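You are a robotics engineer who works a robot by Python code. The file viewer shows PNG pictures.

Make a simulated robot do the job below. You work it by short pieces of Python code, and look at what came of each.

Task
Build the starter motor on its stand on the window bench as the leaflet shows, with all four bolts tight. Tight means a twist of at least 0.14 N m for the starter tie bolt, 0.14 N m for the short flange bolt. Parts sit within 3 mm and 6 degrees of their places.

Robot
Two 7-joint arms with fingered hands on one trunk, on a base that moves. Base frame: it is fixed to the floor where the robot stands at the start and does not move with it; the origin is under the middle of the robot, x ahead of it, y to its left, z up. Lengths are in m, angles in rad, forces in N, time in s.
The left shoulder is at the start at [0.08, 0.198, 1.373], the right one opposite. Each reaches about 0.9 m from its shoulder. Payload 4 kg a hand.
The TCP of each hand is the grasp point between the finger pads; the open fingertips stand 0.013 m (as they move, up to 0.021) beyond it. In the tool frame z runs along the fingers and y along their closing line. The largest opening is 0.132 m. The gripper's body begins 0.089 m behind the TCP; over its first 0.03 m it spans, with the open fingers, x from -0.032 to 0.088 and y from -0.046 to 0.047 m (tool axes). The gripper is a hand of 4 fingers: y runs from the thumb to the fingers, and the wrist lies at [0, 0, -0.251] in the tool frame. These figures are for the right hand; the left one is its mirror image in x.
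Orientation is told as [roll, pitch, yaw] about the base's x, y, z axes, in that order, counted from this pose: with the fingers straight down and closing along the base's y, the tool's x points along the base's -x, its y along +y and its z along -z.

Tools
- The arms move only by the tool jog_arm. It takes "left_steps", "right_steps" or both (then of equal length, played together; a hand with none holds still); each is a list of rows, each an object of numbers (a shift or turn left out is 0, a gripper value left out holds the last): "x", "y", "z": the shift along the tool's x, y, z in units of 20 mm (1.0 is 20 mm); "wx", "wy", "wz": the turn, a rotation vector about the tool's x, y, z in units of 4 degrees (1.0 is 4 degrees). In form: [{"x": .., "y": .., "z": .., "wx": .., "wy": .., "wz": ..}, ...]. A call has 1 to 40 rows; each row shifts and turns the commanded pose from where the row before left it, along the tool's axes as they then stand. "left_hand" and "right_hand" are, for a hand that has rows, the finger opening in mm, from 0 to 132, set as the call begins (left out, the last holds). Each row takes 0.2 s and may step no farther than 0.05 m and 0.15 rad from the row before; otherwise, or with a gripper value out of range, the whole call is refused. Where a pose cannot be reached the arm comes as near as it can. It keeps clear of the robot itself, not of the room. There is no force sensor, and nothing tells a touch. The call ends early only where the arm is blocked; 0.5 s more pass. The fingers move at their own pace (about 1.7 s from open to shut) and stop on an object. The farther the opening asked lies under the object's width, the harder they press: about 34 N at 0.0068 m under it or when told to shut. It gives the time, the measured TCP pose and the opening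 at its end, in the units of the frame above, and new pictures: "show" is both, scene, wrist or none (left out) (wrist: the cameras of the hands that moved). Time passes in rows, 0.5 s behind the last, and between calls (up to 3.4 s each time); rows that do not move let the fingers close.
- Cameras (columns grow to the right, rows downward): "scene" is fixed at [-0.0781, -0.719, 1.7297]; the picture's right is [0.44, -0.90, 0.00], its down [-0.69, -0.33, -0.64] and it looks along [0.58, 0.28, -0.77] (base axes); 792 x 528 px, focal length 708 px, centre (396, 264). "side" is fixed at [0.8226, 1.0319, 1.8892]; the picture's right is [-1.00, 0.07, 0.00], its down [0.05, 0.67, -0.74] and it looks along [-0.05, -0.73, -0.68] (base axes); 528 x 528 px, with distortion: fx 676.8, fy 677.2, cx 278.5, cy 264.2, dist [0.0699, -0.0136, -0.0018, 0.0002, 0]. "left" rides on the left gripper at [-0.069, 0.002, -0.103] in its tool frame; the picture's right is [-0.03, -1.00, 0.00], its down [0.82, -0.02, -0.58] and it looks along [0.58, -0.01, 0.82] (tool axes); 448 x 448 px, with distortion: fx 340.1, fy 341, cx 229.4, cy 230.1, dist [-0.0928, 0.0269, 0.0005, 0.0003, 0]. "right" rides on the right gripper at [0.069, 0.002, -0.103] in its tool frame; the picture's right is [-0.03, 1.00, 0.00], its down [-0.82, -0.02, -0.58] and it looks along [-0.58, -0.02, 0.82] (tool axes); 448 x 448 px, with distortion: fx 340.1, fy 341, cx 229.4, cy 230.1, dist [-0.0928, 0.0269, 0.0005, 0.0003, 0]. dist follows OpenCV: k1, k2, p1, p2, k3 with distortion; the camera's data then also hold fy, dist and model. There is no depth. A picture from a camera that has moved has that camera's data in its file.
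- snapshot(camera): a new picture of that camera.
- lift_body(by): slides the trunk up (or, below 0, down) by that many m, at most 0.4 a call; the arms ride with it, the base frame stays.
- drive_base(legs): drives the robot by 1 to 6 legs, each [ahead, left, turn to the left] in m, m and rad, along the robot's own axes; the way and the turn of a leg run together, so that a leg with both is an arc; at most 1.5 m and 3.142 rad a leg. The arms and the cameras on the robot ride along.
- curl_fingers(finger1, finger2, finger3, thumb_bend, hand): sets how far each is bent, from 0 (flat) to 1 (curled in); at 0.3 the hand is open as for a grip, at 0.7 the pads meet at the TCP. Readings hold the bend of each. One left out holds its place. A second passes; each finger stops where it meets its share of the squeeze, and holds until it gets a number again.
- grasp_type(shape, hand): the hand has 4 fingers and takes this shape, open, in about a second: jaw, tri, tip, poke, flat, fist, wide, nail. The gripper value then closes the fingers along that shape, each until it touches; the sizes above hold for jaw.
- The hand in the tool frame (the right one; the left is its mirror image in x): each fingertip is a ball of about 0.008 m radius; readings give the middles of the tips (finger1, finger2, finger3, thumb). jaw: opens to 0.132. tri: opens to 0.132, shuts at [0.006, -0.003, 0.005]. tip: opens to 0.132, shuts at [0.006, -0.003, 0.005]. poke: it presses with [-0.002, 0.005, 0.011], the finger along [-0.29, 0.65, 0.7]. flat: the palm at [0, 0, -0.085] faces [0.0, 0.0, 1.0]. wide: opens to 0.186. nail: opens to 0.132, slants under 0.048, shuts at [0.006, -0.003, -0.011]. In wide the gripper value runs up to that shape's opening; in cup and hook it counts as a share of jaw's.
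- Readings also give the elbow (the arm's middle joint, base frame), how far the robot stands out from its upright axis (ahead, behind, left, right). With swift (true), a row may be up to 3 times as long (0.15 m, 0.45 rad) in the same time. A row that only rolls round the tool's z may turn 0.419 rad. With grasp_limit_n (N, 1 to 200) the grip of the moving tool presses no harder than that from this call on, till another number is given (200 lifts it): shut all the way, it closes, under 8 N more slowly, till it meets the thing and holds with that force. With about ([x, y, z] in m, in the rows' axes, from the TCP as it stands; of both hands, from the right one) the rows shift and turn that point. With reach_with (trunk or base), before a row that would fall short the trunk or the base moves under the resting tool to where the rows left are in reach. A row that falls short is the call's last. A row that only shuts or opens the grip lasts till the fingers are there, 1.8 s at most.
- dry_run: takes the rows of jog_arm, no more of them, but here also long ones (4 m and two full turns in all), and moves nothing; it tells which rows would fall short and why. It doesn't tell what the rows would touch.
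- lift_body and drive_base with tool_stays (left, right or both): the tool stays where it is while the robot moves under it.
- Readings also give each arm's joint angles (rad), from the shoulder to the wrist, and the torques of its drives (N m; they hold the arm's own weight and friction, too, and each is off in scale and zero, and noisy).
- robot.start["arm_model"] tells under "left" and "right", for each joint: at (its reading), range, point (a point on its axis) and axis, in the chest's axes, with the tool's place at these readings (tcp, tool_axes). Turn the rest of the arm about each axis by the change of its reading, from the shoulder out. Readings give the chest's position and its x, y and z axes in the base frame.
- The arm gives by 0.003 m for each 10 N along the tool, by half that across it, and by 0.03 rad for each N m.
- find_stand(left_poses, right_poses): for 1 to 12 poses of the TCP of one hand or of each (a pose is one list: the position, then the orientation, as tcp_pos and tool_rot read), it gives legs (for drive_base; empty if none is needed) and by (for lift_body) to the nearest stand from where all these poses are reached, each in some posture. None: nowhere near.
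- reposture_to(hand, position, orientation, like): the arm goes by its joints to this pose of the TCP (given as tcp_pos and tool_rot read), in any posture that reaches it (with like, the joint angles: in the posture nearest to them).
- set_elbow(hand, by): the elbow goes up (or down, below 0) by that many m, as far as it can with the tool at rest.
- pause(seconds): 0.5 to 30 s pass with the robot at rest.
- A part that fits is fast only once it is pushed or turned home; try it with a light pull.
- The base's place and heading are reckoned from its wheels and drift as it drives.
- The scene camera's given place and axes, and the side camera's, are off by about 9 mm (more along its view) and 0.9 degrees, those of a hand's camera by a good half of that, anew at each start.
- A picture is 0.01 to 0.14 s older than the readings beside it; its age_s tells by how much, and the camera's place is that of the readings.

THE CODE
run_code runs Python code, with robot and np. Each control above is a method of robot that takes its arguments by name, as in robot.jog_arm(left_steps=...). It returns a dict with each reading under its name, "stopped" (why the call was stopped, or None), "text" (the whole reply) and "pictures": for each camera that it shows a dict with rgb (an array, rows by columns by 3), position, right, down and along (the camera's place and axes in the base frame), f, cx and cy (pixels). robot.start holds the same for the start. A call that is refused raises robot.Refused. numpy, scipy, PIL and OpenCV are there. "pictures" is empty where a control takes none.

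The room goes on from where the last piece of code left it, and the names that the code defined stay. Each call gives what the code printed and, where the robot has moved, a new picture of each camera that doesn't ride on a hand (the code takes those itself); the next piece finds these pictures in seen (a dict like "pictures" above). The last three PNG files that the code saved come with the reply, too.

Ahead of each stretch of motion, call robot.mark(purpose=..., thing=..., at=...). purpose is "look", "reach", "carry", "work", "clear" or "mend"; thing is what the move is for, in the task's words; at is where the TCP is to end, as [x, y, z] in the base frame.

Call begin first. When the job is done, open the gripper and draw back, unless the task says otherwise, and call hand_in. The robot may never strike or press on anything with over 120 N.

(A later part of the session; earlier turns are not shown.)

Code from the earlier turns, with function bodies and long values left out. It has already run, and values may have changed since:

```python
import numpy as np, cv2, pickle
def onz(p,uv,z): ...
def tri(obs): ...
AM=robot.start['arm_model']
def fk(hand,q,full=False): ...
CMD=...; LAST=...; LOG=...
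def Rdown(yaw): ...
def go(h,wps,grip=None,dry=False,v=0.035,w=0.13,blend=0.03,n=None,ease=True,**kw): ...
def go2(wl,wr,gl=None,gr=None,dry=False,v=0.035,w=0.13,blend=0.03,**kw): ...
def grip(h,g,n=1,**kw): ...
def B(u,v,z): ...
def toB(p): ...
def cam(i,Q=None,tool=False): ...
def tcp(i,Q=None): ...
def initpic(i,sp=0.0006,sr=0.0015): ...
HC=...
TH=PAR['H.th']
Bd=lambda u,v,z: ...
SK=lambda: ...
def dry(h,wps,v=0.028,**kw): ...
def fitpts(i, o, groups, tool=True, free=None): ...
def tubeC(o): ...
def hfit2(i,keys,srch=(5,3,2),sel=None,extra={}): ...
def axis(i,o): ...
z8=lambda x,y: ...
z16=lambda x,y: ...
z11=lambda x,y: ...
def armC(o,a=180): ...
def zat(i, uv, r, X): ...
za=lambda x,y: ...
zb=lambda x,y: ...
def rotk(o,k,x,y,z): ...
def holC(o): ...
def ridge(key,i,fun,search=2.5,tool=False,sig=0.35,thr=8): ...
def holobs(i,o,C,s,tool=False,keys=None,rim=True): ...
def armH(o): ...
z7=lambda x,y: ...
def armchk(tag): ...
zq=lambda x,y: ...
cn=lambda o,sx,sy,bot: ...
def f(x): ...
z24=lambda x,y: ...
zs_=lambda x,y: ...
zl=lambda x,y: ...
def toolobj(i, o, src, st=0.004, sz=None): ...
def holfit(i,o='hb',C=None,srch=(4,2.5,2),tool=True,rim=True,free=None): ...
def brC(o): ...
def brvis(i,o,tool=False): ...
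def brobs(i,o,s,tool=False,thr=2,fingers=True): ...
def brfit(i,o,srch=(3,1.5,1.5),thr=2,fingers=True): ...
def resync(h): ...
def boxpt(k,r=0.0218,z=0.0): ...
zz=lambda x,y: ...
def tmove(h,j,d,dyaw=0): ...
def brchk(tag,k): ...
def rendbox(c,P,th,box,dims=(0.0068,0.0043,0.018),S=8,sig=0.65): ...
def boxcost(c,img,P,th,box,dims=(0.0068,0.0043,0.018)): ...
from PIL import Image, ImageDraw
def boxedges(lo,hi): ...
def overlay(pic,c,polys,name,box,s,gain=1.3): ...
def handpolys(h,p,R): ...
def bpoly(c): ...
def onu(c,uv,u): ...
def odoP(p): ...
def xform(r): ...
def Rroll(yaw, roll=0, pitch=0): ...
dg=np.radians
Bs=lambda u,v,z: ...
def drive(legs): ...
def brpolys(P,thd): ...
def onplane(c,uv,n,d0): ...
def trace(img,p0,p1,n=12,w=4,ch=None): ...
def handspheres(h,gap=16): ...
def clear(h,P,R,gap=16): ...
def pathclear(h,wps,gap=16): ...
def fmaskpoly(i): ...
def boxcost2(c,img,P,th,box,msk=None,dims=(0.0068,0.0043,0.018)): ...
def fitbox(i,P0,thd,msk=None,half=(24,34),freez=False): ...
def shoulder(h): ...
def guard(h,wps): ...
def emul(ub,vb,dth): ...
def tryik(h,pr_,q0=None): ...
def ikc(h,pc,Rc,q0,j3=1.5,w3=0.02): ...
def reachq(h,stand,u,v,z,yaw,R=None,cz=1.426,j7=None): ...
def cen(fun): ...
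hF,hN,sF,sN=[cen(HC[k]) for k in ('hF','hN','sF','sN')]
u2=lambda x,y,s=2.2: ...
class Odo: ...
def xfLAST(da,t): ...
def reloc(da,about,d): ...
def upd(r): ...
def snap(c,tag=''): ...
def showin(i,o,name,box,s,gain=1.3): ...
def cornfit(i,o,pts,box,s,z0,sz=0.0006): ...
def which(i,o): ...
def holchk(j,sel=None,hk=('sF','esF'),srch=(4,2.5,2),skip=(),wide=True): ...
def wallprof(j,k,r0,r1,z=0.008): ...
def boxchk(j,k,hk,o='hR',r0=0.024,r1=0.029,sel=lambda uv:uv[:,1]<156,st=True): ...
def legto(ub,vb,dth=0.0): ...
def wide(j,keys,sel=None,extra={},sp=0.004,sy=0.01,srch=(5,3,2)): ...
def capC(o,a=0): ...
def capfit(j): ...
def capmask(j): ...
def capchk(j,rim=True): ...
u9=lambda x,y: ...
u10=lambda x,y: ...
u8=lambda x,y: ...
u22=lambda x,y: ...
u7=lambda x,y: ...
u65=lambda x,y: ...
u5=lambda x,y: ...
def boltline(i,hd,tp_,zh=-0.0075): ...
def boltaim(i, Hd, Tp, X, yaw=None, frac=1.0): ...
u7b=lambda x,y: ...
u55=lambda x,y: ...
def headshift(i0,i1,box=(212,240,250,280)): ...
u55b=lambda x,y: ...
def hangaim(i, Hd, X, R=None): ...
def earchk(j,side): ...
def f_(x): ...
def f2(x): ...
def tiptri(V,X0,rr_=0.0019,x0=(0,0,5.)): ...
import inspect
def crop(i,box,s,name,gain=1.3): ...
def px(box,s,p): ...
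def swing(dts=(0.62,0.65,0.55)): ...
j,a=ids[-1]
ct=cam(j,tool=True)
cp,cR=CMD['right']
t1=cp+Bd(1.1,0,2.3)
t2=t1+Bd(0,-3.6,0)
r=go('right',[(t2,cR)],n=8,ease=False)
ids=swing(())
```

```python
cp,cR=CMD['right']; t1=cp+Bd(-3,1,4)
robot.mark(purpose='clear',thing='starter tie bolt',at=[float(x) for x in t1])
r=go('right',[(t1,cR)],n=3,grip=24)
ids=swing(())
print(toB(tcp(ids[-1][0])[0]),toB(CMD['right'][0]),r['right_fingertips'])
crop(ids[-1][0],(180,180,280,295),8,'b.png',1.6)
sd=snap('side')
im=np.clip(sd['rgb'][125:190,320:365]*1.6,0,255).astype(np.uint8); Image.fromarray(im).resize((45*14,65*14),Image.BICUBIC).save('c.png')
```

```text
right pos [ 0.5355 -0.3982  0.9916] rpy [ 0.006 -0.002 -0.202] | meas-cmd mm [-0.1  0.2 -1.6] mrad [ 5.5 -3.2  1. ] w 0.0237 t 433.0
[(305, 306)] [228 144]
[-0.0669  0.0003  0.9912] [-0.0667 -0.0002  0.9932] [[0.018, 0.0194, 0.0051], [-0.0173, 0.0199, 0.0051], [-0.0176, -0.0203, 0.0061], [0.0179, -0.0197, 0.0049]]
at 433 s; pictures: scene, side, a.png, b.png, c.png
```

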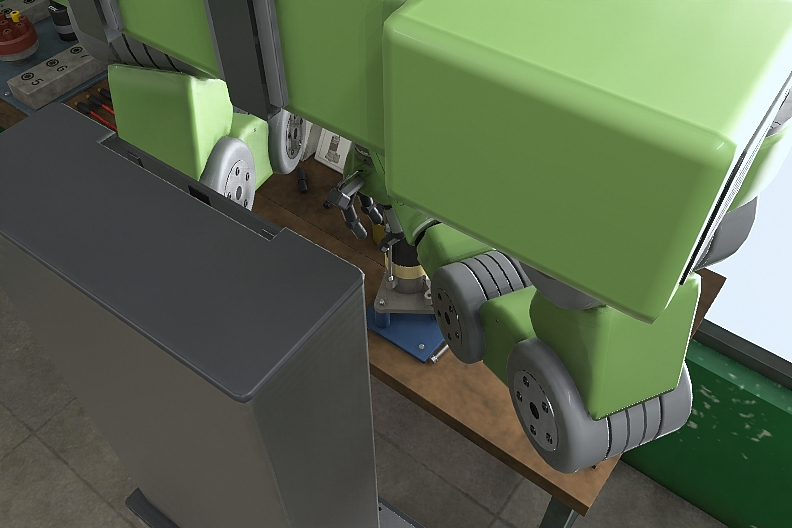

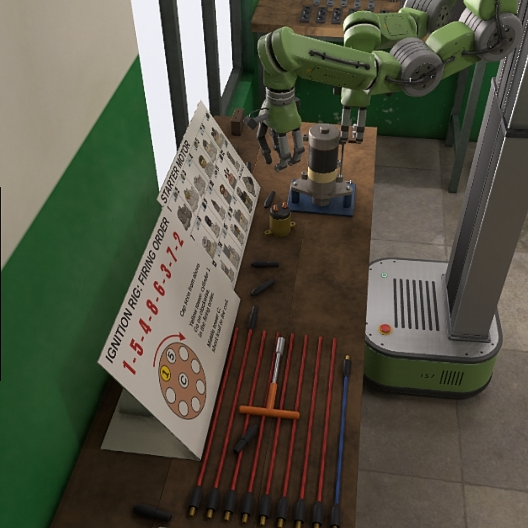

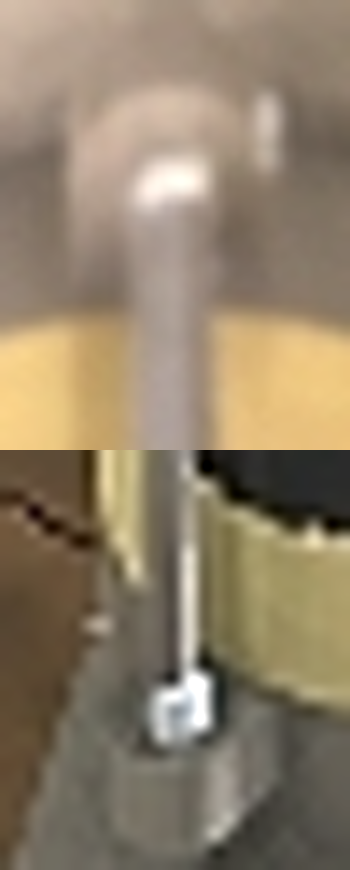

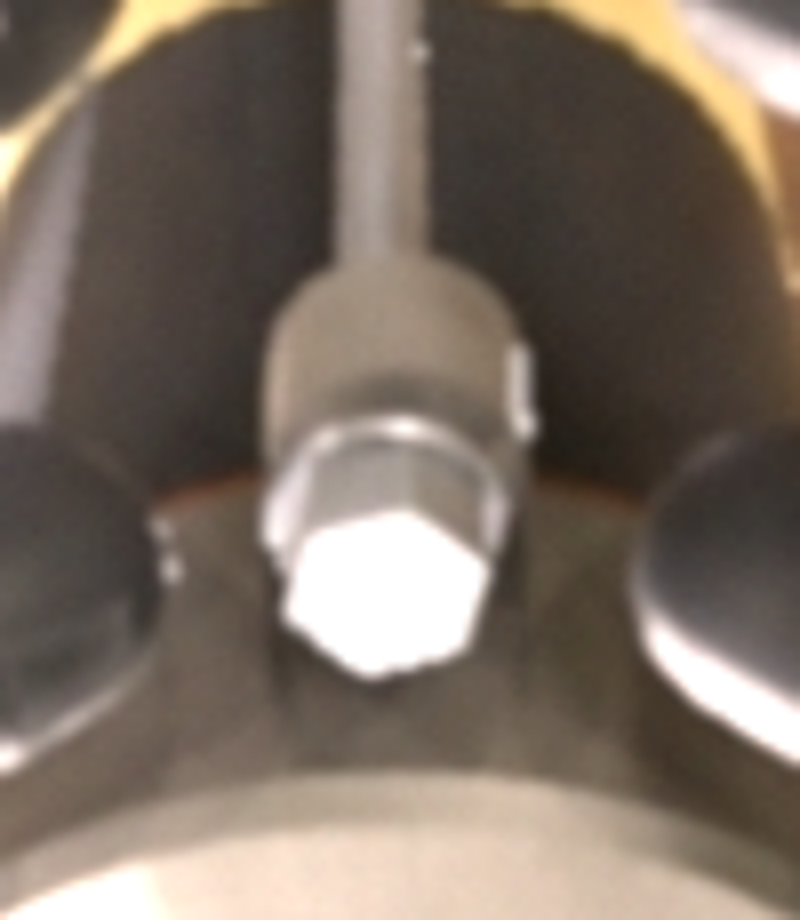

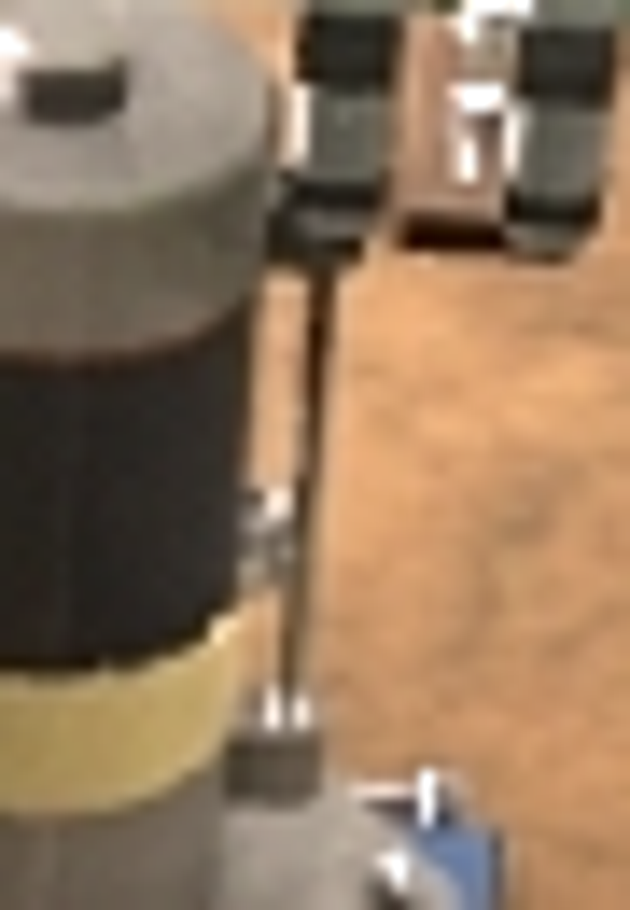

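```python
j=ids[-1][0]; a=ids[-1][1]
crop(j,(40,40,200,230),5,'a.png',1.3)
crop(a,(400,310,470,380),12,'b.png',1.4)
crop(j,(0,0,448,448),2,'c.png')
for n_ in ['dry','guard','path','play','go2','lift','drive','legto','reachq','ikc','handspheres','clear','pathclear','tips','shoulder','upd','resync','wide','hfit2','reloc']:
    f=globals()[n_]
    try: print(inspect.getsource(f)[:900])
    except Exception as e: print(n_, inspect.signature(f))
```

```text
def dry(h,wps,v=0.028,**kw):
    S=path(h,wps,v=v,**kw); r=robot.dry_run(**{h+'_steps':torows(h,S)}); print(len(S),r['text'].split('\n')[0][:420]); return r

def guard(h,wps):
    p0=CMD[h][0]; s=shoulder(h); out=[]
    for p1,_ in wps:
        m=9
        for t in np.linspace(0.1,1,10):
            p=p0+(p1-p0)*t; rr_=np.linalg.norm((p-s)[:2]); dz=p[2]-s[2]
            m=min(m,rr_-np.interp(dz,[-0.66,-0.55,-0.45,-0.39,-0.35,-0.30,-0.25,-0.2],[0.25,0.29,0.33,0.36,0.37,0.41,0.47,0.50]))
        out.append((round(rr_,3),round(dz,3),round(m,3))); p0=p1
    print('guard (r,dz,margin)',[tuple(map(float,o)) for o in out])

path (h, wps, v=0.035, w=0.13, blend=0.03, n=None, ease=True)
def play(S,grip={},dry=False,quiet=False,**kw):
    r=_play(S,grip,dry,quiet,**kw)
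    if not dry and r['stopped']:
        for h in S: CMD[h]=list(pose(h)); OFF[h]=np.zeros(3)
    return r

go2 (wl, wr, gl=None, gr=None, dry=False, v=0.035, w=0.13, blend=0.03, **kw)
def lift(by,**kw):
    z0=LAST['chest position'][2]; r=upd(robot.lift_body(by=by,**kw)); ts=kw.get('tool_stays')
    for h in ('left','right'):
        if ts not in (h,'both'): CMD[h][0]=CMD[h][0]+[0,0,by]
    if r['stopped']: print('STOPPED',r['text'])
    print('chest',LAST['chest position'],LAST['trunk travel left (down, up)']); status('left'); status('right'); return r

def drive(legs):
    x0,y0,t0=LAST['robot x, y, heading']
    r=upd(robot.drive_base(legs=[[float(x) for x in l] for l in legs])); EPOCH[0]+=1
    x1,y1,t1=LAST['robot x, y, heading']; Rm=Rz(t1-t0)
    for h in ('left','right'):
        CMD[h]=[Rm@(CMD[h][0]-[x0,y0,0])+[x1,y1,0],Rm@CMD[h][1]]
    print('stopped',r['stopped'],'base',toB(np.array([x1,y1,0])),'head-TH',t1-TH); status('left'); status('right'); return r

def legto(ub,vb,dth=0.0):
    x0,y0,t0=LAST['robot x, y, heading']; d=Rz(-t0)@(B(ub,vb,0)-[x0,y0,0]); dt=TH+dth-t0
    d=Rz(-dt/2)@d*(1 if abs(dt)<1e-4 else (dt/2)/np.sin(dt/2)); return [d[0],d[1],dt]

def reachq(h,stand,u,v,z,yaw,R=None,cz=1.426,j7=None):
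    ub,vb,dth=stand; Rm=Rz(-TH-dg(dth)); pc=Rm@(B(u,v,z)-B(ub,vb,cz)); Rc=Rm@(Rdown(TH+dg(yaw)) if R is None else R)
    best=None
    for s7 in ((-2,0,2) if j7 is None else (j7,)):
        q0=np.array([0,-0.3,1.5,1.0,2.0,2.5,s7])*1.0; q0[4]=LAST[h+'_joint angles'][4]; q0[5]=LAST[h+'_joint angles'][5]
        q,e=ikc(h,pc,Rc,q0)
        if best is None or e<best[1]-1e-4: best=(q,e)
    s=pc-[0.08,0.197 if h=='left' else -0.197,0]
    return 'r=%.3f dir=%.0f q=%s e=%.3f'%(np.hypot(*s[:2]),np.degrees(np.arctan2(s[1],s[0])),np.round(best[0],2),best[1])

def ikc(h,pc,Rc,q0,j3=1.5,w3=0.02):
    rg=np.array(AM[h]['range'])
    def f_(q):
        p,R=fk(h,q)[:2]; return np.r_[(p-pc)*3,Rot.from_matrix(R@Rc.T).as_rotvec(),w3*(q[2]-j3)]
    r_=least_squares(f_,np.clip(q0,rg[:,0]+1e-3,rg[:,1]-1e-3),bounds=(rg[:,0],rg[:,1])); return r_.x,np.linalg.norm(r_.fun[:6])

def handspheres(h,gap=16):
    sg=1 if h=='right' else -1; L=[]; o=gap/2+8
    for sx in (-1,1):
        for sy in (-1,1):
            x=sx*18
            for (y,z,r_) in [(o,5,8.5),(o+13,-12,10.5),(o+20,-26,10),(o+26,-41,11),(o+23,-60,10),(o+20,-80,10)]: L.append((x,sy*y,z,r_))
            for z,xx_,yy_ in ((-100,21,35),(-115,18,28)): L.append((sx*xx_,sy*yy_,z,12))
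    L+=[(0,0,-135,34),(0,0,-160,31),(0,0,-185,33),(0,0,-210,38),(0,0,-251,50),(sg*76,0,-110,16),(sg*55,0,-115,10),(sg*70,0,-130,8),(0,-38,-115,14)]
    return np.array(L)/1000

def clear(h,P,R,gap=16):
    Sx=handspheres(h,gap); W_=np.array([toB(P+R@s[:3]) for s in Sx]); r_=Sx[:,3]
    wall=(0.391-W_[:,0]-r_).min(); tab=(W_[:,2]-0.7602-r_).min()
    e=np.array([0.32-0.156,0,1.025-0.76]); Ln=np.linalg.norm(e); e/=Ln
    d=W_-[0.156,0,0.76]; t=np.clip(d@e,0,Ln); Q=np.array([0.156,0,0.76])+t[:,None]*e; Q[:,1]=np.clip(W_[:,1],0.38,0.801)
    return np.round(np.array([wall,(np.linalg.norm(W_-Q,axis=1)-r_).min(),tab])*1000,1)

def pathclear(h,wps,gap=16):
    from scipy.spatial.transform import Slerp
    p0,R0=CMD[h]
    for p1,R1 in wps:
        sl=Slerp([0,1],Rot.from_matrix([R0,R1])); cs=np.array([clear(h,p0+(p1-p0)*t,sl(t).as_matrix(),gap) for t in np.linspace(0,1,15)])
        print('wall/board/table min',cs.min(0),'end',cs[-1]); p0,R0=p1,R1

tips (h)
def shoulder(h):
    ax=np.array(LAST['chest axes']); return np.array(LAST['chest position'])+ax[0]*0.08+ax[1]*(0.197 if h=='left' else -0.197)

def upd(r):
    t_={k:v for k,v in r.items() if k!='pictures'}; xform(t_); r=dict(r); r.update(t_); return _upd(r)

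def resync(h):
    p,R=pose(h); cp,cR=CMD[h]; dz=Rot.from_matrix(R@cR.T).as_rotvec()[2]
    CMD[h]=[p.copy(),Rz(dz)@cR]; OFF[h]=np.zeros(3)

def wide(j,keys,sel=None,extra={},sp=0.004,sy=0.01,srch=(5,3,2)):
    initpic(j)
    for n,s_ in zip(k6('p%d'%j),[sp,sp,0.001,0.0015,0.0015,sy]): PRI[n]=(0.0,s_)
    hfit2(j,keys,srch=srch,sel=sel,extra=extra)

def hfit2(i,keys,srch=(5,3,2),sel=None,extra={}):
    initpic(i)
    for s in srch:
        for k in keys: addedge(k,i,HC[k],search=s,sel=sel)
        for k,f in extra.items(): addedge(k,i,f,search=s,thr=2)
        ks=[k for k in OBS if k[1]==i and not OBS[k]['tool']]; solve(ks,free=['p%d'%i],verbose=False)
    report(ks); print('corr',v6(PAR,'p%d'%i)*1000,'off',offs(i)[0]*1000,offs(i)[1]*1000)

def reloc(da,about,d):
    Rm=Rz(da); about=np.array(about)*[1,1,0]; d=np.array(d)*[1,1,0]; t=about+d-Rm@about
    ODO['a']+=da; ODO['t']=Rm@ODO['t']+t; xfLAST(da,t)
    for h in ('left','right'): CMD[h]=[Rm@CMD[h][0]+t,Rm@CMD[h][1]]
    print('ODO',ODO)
at 433 s; pictures: a.png, b.png, c.png
```

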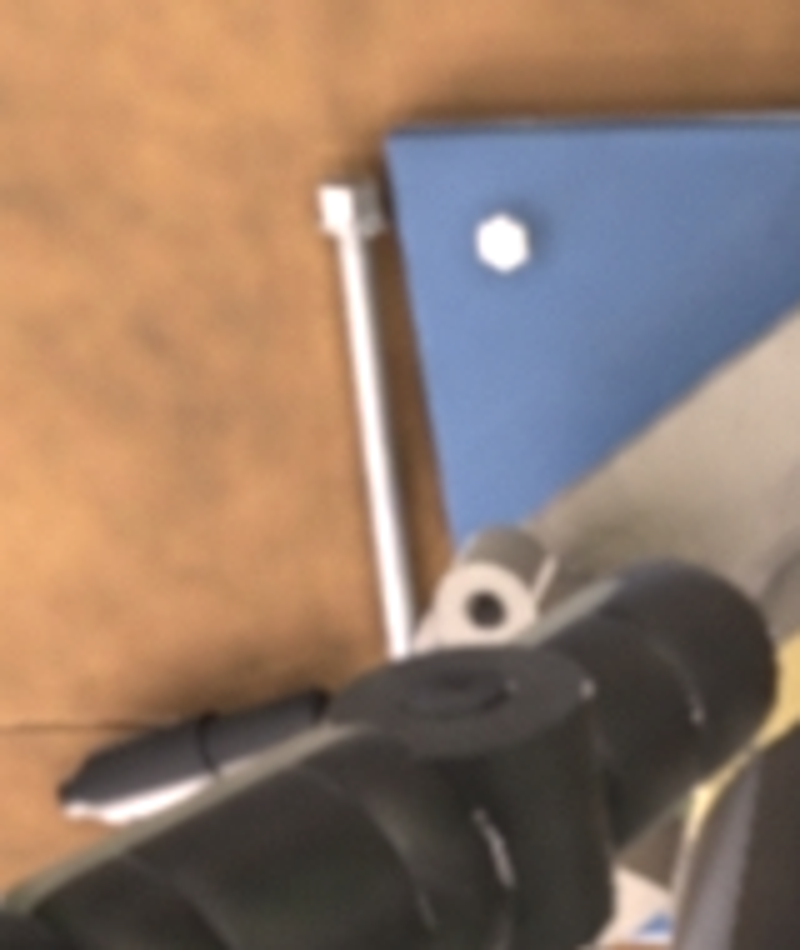

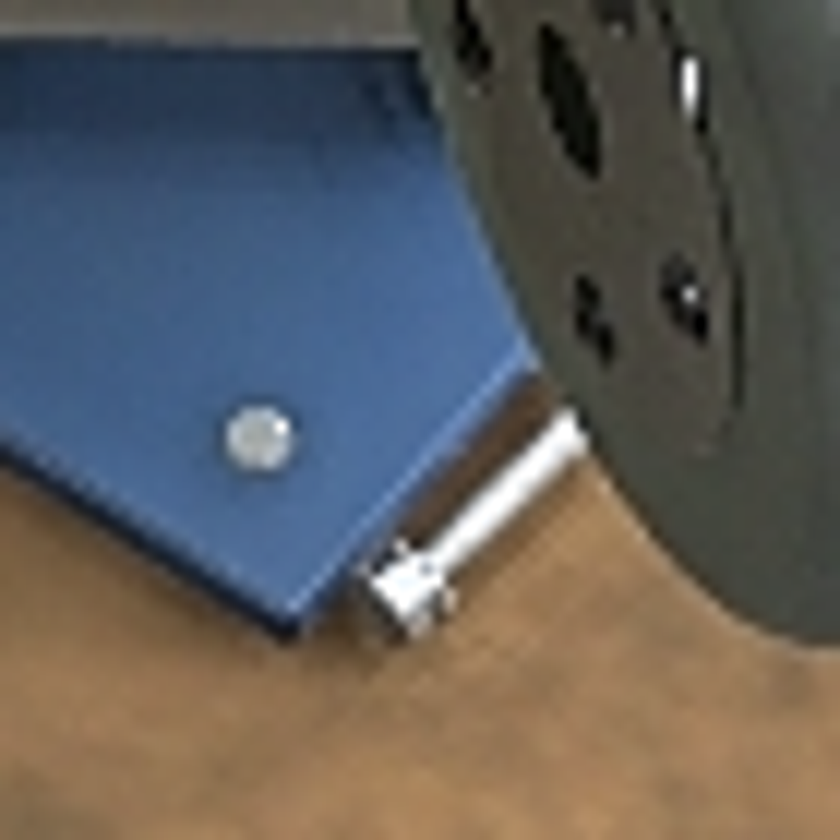

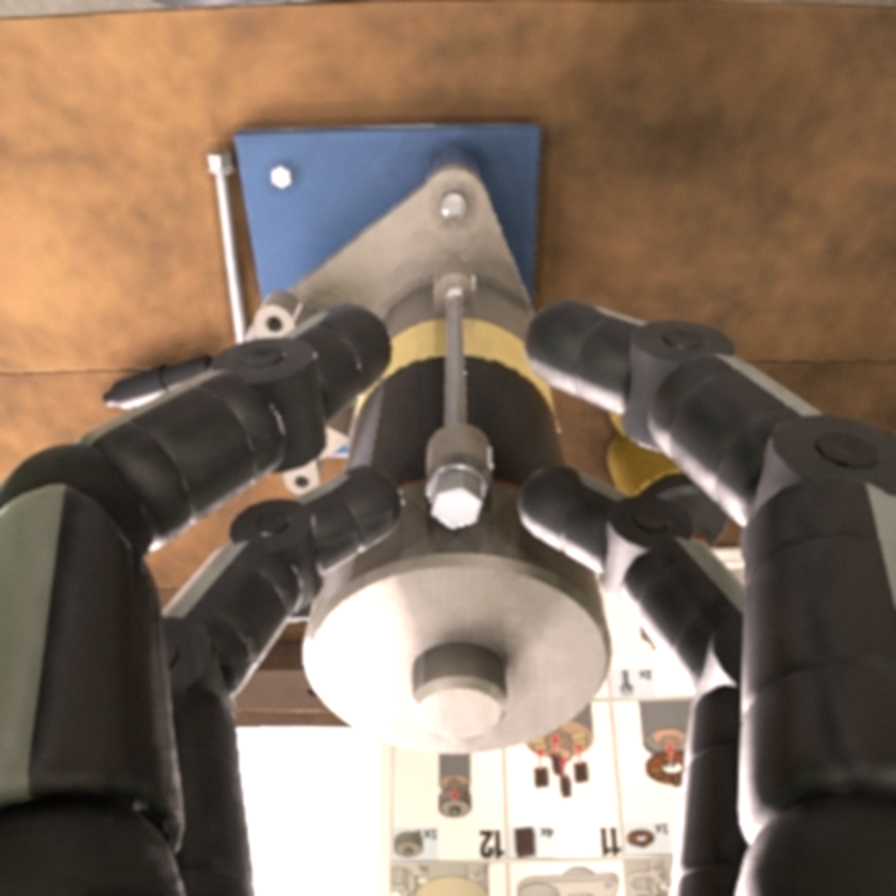

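```python
initpic(j)
try:
    hfit2(j,[k for k in HC][:0]) 
except Exception as e: pass
print(list(HC.keys()))
c=cam(j); Z=0.7602
def b_(c,p,z): return np.round(toB(onz(c,p,z))*1000,1)
P_=lambda p:px((40,40),5,p)
print('hN seen',b_(c,(228+(172-180)/10-.5+0.0,144-16+18.6-.5),hN[2]))
for nm,p,z in [('head top',(349,186),Z+.0065),('flange',(351,232),Z+.0065),('shank',(372,430),Z+.0045),('shank',(401,650),Z+.003),('plate corner',(388,135),Z+.006),('plate',(455,545),Z+.006),('boot end',(322,705),Z+.007),('boot tip',(65,797),Z+.005),('sN',(485,610),hN[2])]:
    print(nm,b_(c,P_(p),z))
c=cam(a); P_=lambda p:px((400,310),12,p)
for nm,p,z in [('head top',(385,607),Z+.0065),('flange',(422,578),Z+.0065),('shank',(575,427),Z+.0045),('plate corner',(288,612),Z+.006),('plate',(530,352),Z+.006)]:
    print(nm,b_(c,P_(p),z))
print(LAST['trunk travel left (down, up)'],toB(shoulder('right')),toB(shoulder('left')))
```

```text
['r1a', 'r1b', 'r1c', 'r2', 'r3', 'r4', 'hF', 'hN', 'sF', 'sN', 'eF', 'eN', 'esF', 'esN', 'lF1', 'lF-1', 'lN1', 'lN-1', 'lsF1', 'lsF-1', 'lsN1', 'lsN-1']
hN seen [-46.4  -0.8 862.3]
head top [ -78.6 -108.6  766.7]
flange [ -70.4 -109.8  766.7]
shank [ -32.  -113.5  764.7]
shank [  16.8 -117.   763.2]
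plate corner [-87.1 -99.9 766.2]
plate [  -7.9 -100.3  766.2]
boot end [  27.6 -135.6  767.2]
boot tip [  50.4 -201.8  765.2]
sN [-35.5 -68.4 862.3]
head top [ -80.2 -107.9  766.7]
flange [ -73.5 -109.2  766.7]
shank [ -40.1 -111.   764.7]
plate corner [-88.4 -97.9 766.2]
plate [-34.6 -99.6 766.2]
[-0.842, -0.002] [-0.2798 -0.3612  1.4328] [-0.2923  0.0326  1.4323]
at 433 s; pictures: none, as the robot has not moved
```

```python
for i,p in enumerate(LOG):
    rd=p.get('read')
    if rd and p['cam'] in('left','right') and rd.get(p['cam']+'_shape')=='nail':
        print(i,p['cam'],p['tag'],rd[p['cam']+'_grip_width'],np.round(np.array(rd[p['cam']+'_fingertips'])*1000).astype(int).tolist())
```

```text
100 left nail open 0.1215 [[-18, 69, 7], [18, 72, 6], [18, -72, 5], [-18, -72, 6]]
101 left nail 38 0.0381 [[-18, 27, -11], [17, 27, -11], [18, -27, -11], [-18, -28, -11]]
104 left nail down 0.0382 [[-18, 27, -11], [17, 27, -11], [18, -27, -11], [-18, -28, -11]]
105 left nail down2 0.0387 [[-18, 27, -12], [17, 27, -11], [18, -27, -11], [-18, -28, -11]]
106 left nail shut 0.0163 [[-18, 21, -12], [18, 12, -11], [18, -9, -10], [-18, -19, -12]]
107 left cover lifted2 0.0108 [[-18, 20, -11], [18, 8, -12], [18, -3, -12], [-18, -18, -11]]
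108 left cover lifted3 0.0094 [[-17, 20, -11], [18, 8, -12], [18, -3, -12], [-18, -17, -10]]
109 left cover state 0.0094 [[-17, 20, -11], [18, 8, -12], [18, -3, -12], [-18, -17, -10]]
110 left cover lifted4 0.0093 [[-17, 20, -11], [18, 8, -12], [18, -3, -12], [-18, -17, -10]]
111 left cover hover 0.0097 [[-17, 20, -11], [18, 8, -12], [18, -3, -12], [-19, -17, -10]]
112 left cover low 0.0097 [[-17, 20, -11], [18, 8, -12], [18, -3, -12], [-19, -17, -10]]
113 left cover set 0.0303 [[-18, 23, -11], [18, 22, -11], [18, -23, -11], [-18, -23, -10]]
at 433 s; pictures: none, as the robot has not moved
```

```python
def tipov(i,name,box,s,gain=1.5,rs=(0.008,)):
    h=LOG[i]['cam']; ct=cam(i,tool=True); polys=[]
    for T in np.array(LOG[i]['read'][h+'_fingertips']):
        d=T-np.array(ct['position']); d/=np.linalg.norm(d); e1=np.cross(d,[0,1,0]); e1/=np.linalg.norm(e1); e2=np.cross(d,e1)
        for r_ in rs: polys.append((np.array([T+r_*(np.cos(t)*e1+np.sin(t)*e2) for t in np.linspace(0,6.283,40)]),(255,0,0)))
        polys.append((np.array([T,T+[0,0,0.010]]),(0,255,0)))
    overlay(LOG[i],ct,polys,name,box,s,gain)
tipov(101,'a.png',(90,110,370,340),4); tipov(109,'b.png',(90,110,370,340),4); tipov(113,'c.png',(90,110,370,340),4)
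```

```text
at 433 s; pictures: a.png, b.png, c.png
```

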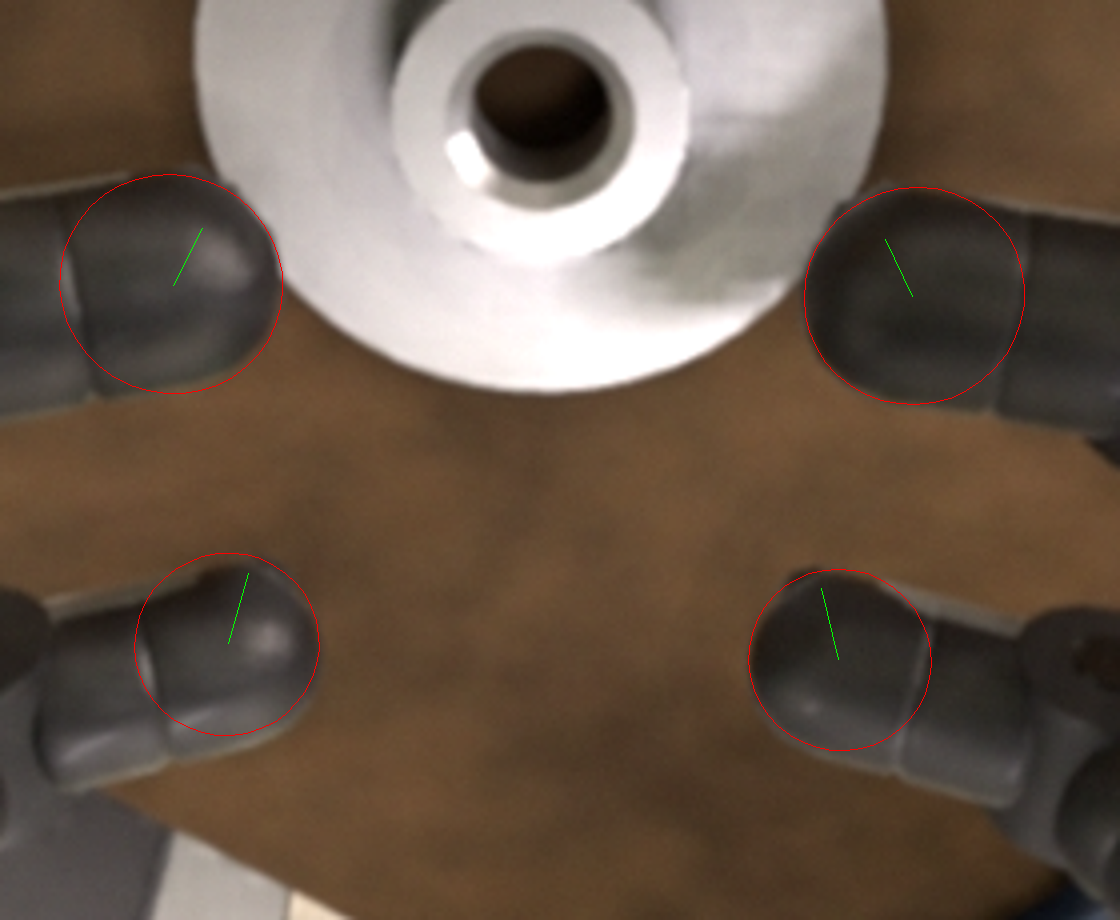

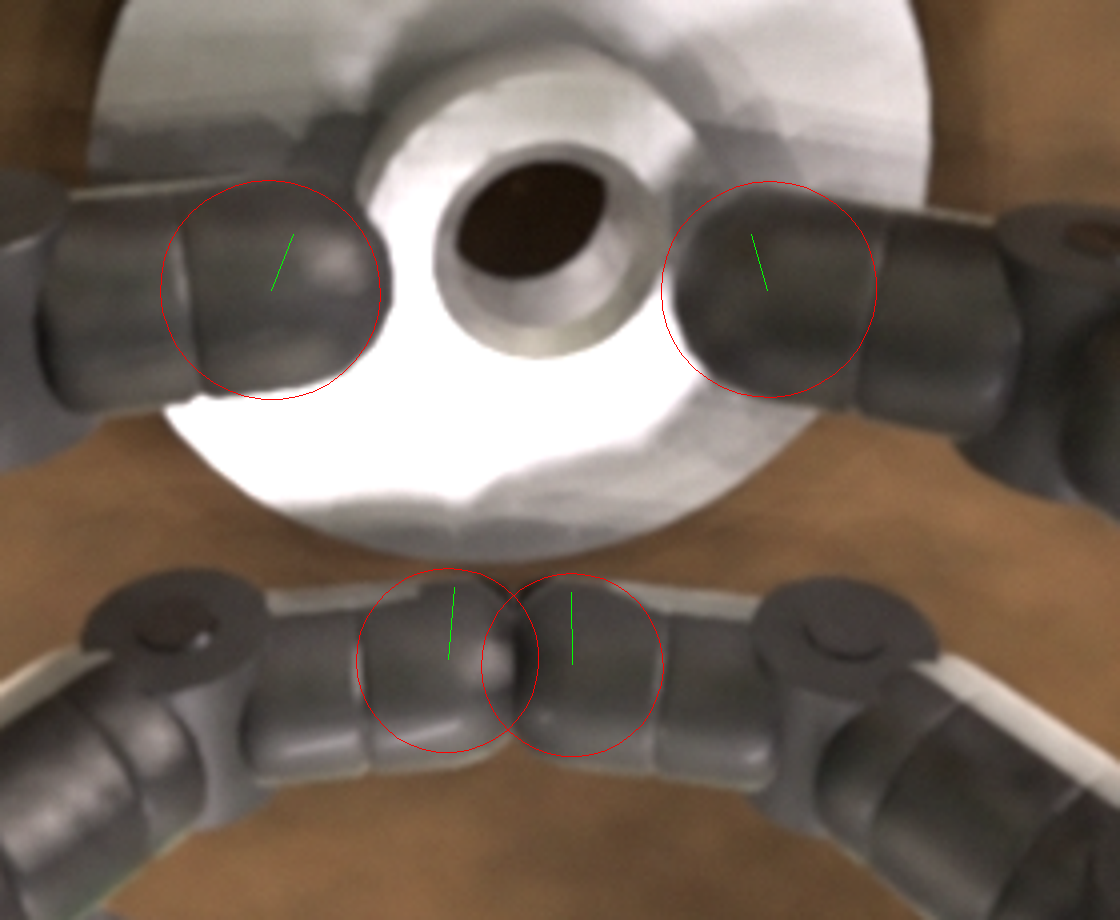

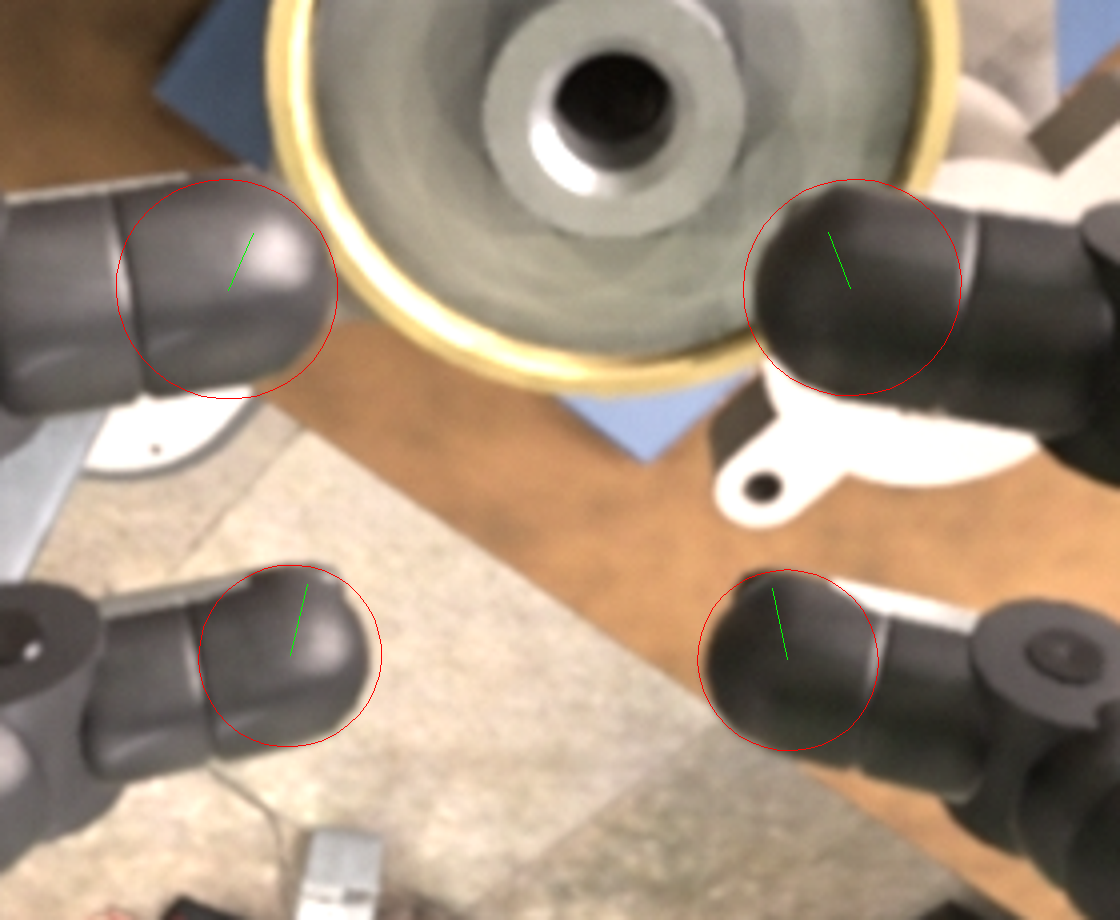

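```python
print(np.round(AM['right']['range'],2))
def Rh(az,pitch=0):
    # fingers along bench azimuth az (deg), pitched down by pitch (deg), tool x (camera side) up
    a_=TH+dg(az); p_=dg(pitch); z=np.array([np.cos(a_)*np.cos(p_),np.sin(a_)*np.cos(p_),-np.sin(p_)]); y=np.array([-np.sin(a_),np.cos(a_),0]); return np.c_[np.cross(y,z),y,z]
print(np.round(Rh(0,90)-Rdown(TH),3), np.round(Rh(0,0),2))
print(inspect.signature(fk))
```

```text
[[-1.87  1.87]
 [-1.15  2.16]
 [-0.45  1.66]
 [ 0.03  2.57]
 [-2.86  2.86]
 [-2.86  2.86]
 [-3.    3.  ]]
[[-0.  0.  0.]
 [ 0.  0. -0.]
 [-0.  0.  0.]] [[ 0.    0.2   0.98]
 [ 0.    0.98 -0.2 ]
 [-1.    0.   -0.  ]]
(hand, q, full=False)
at 433 s; pictures: none, as the robot has not moved
```

```python
def Rh(az,pitch=0):
    a_=TH+dg(az); p_=dg(pitch); z=np.array([np.cos(a_)*np.cos(p_),np.sin(a_)*np.cos(p_),-np.sin(p_)]); y=-np.array([-np.sin(a_),np.cos(a_),0]); return np.c_[np.cross(y,z),y,z]
def tochest(P,R):
    ax=np.array(LAST['chest axes']); return ax@(P-np.array(LAST['chest position'])), ax@R
def ikall(h,P,R,n=12,dz=0,dxy=(0,0)):
    pc,Rc=tochest(P-Bd(dxy[0],dxy[1],dz),R); rg=np.array(AM[h]['range']); rs=np.random.RandomState(0); S=[]
    for t in range(n):
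        q0=np.array(LAST[h+'_joint angles']) if t==0 else rs.uniform(rg[:,0],rg[:,1])
        q,e=ikc(h,pc,Rc,q0,j3=1.1,w3=0.003)
        if e<0.01 and not any(np.abs(q-s).max()<0.5 for s in S): S.append(q)
    return S
print(LAST['right_joint angles'])
for az in (60,90,110,135):
    for pt in (0,30):
        for z in (1.12,0.985):
            R=Rh(az,pt); P=B(0.048,0,z)+R@[0.018,0,0.005]
            print(az,pt,z,[np.round(s,2).tolist() for s in ikall('right',P,R,n=8)])
```

```text
[-1.009, -0.211, 1.082, 1.0, 2.257, 2.367, 1.724]
60 0 1.12 [[-0.59, -0.68, 0.78, 1.59, -1.94, 0.51, -3.0], [-0.59, -0.86, 1.1, 1.34, 1.66, -0.49, 0.16]]
60 0 0.985 [[-0.59, -0.69, 1.1, 0.73, 2.5, -0.7, -0.66]]
60 30 1.12 [[-0.65, -0.66, 1.1, 1.56, 0.7, -1.19, 1.5]]
60 30 0.985 [[-0.65, -0.71, 1.1, 1.16, -2.76, 0.72, -2.43], [-0.65, -0.71, 1.1, 1.16, 0.76, -0.72, 1.09]]
90 0 1.12 [[-0.3, -0.5, 1.1, 0.99, 1.99, -1.47, 0.45]]
90 0 0.985 [[-0.3, -0.28, 1.1, 0.24, 2.19, -1.52, -0.09]]
90 30 1.12 [[-0.41, 0.17, 0.03, 2.0, -2.85, 1.9, -3.0], [-0.41, -0.4, 1.1, 1.27, 1.44, -1.71, 1.09]]
90 30 0.985 [[-0.41, -0.43, 1.1, 0.87, 1.41, -1.38, 0.59]]
110 0 1.12 []
110 0 0.985 []
110 30 1.12 []
110 30 0.985 []
135 0 1.12 []
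135 0 0.985 []
135 30 1.12 []
135 30 0.985 [[-0.4, 0.46, 0.75, 0.03, 1.67, -2.09, 0.25]]
at 433 s; pictures: none, as the robot has not moved
```

```python
for az in (120,135):
    for pt in (15,40):
        for dz in (-120,-220):
          for z in (1.12,0.985):
            R=Rh(az,pt); P=B(0.048,0,z)+R@[0.018,0,0.005]
            print(az,pt,dz,z,[np.round(s,2).tolist() for s in ikall('right',P,R,n=6,dz=dz)])
```

```text
120 15 -120 1.12 []
120 15 -120 0.985 []
120 15 -220 1.12 []
120 15 -220 0.985 []
120 40 -120 1.12 []
120 40 -120 0.985 []
120 40 -220 1.12 []
120 40 -220 0.985 []
135 15 -120 1.12 []
135 15 -120 0.985 []
135 15 -220 1.12 []
135 15 -220 0.985 []
135 40 -120 1.12 [[-0.44, 0.33, 1.32, 0.34, 2.82, 2.86, 1.99]]
135 40 -120 0.985 [[-0.45, 0.41, 0.44, 1.11, 2.86, 2.81, 2.02]]
135 40 -220 1.12 []
135 40 -220 0.985 [[-0.44, 0.29, 1.16, 0.53, 2.82, 2.86, 1.99]]
at 433 s; pictures: none, as the robot has not moved
```

```python
cj=cam(j); ca=cam(a)
crop(a,(365,265,450,365),10,'a.png',1.4)
for z in (0.80,0.81,0.82):
    print(z,[b_(cj,(x/2,y/2),z).tolist() for x,y in [(453,205),(428,178),(360,232),(300,288)]])
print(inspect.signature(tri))
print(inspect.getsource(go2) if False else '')
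print([ (i,LOG[i]['tag']) for i in range(215,256)])
```

```text
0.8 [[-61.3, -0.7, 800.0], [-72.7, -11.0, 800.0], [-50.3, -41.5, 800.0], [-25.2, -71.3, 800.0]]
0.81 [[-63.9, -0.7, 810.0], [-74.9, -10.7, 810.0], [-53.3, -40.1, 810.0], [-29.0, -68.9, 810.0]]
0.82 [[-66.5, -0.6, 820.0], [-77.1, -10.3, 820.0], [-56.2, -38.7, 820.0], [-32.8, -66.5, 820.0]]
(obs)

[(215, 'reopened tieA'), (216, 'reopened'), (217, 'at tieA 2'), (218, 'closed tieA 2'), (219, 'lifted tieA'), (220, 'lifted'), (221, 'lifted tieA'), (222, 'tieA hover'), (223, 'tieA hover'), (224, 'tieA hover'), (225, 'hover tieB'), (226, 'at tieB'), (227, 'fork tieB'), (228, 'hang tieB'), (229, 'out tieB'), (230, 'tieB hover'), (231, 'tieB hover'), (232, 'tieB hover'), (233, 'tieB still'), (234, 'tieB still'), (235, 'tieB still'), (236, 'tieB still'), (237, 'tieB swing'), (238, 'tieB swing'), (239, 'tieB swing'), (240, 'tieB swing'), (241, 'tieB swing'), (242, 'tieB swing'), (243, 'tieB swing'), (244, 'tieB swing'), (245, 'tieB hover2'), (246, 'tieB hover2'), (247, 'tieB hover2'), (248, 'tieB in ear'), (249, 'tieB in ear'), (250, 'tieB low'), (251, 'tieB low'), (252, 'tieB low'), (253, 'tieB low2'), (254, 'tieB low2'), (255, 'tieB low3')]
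at 433 s; pictures: a.png
```

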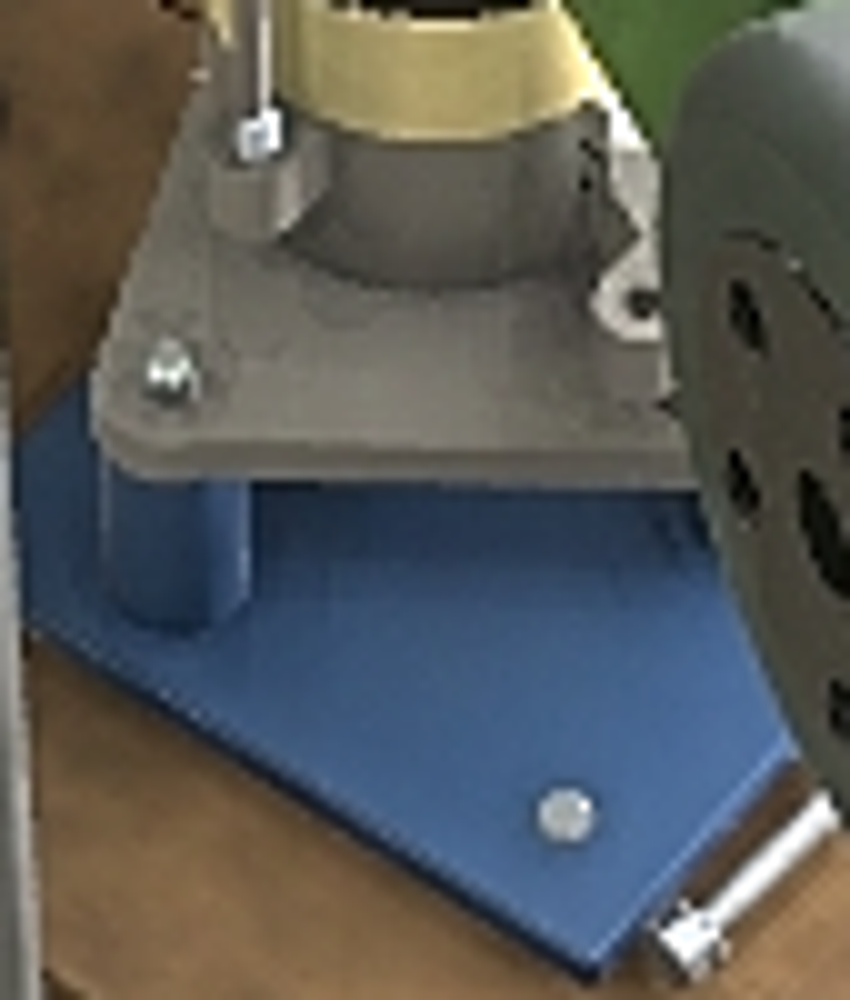

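```python
yawA=TH+dg(-4.7); RA=Rroll(yawA,dg(-8),0)
cp,cR=CMD['right']
H=B(-0.080,-0.1145,0.792)
wps=[(B(-0.088,-0.004,1.002),cR),(B(-0.090,-0.075,0.955),Rroll(yawA,dg(-4),0)),(B(-0.086,-0.120,0.87),RA),(H,RA)]
guard('right',wps); r=dry('right',wps)
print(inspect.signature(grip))
```

```text
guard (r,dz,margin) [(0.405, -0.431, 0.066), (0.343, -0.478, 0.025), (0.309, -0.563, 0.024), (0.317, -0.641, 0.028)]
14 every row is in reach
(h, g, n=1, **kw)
at 433 s; pictures: scene, side
```

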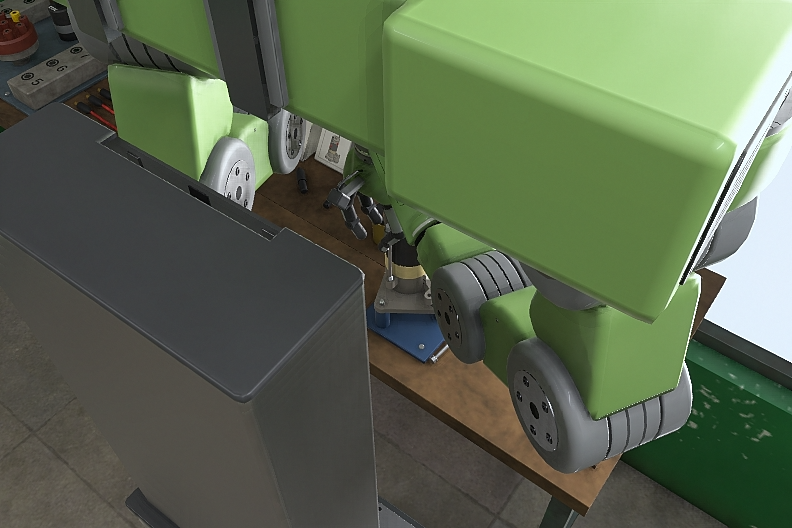

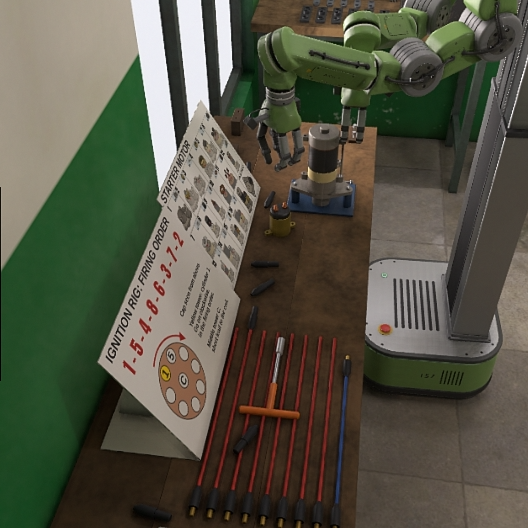

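```python
robot.mark(purpose='mend',thing='starter tie bolt',at=[float(x) for x in H])
r=upd(robot.grasp_type(shape='nail',hand='right'))
wps=[(B(-0.092,-0.002,1.002),cR),(B(-0.092,-0.070,0.955),Rroll(yawA,dg(-4),0)),(B(-0.088,-0.120,0.87),RA),(H,RA)]
r=go('right',wps,grip=7,v=0.028,blend=0.015)
p=snap('right','tieA hover'); j=p['id']; q=snap('scene'); a=q['id']; print(j,a,toB(tcp(j)[0]),np.round(np.array(r['right_fingertips'])*1000,1).tolist(),r['right_joint angles'])
crop(j,(0,0,448,448),2,'a.png')
tipov(j,'b.png',(150,110,310,290),6)
```

```text
right pos [ 0.5004 -0.5067  0.7902] rpy [ 0.142 -0.002 -0.28 ] | meas-cmd mm [ 1.   1.1 -1.8] mrad [ 1.7 -2.6  5.1] w 0.0071 t 437.2
308 309 [-0.0789 -0.1138  0.7902] [[18.0, 10.7, -10.7], [-17.5, 10.3, -10.3], [-18.4, -11.5, -11.3], [18.0, -12.0, -11.1]] [-0.792, -0.436, 0.618, 1.232, 2.777, 1.546, 2.0]
at 437 s; pictures: scene, side, a.png, b.png
```

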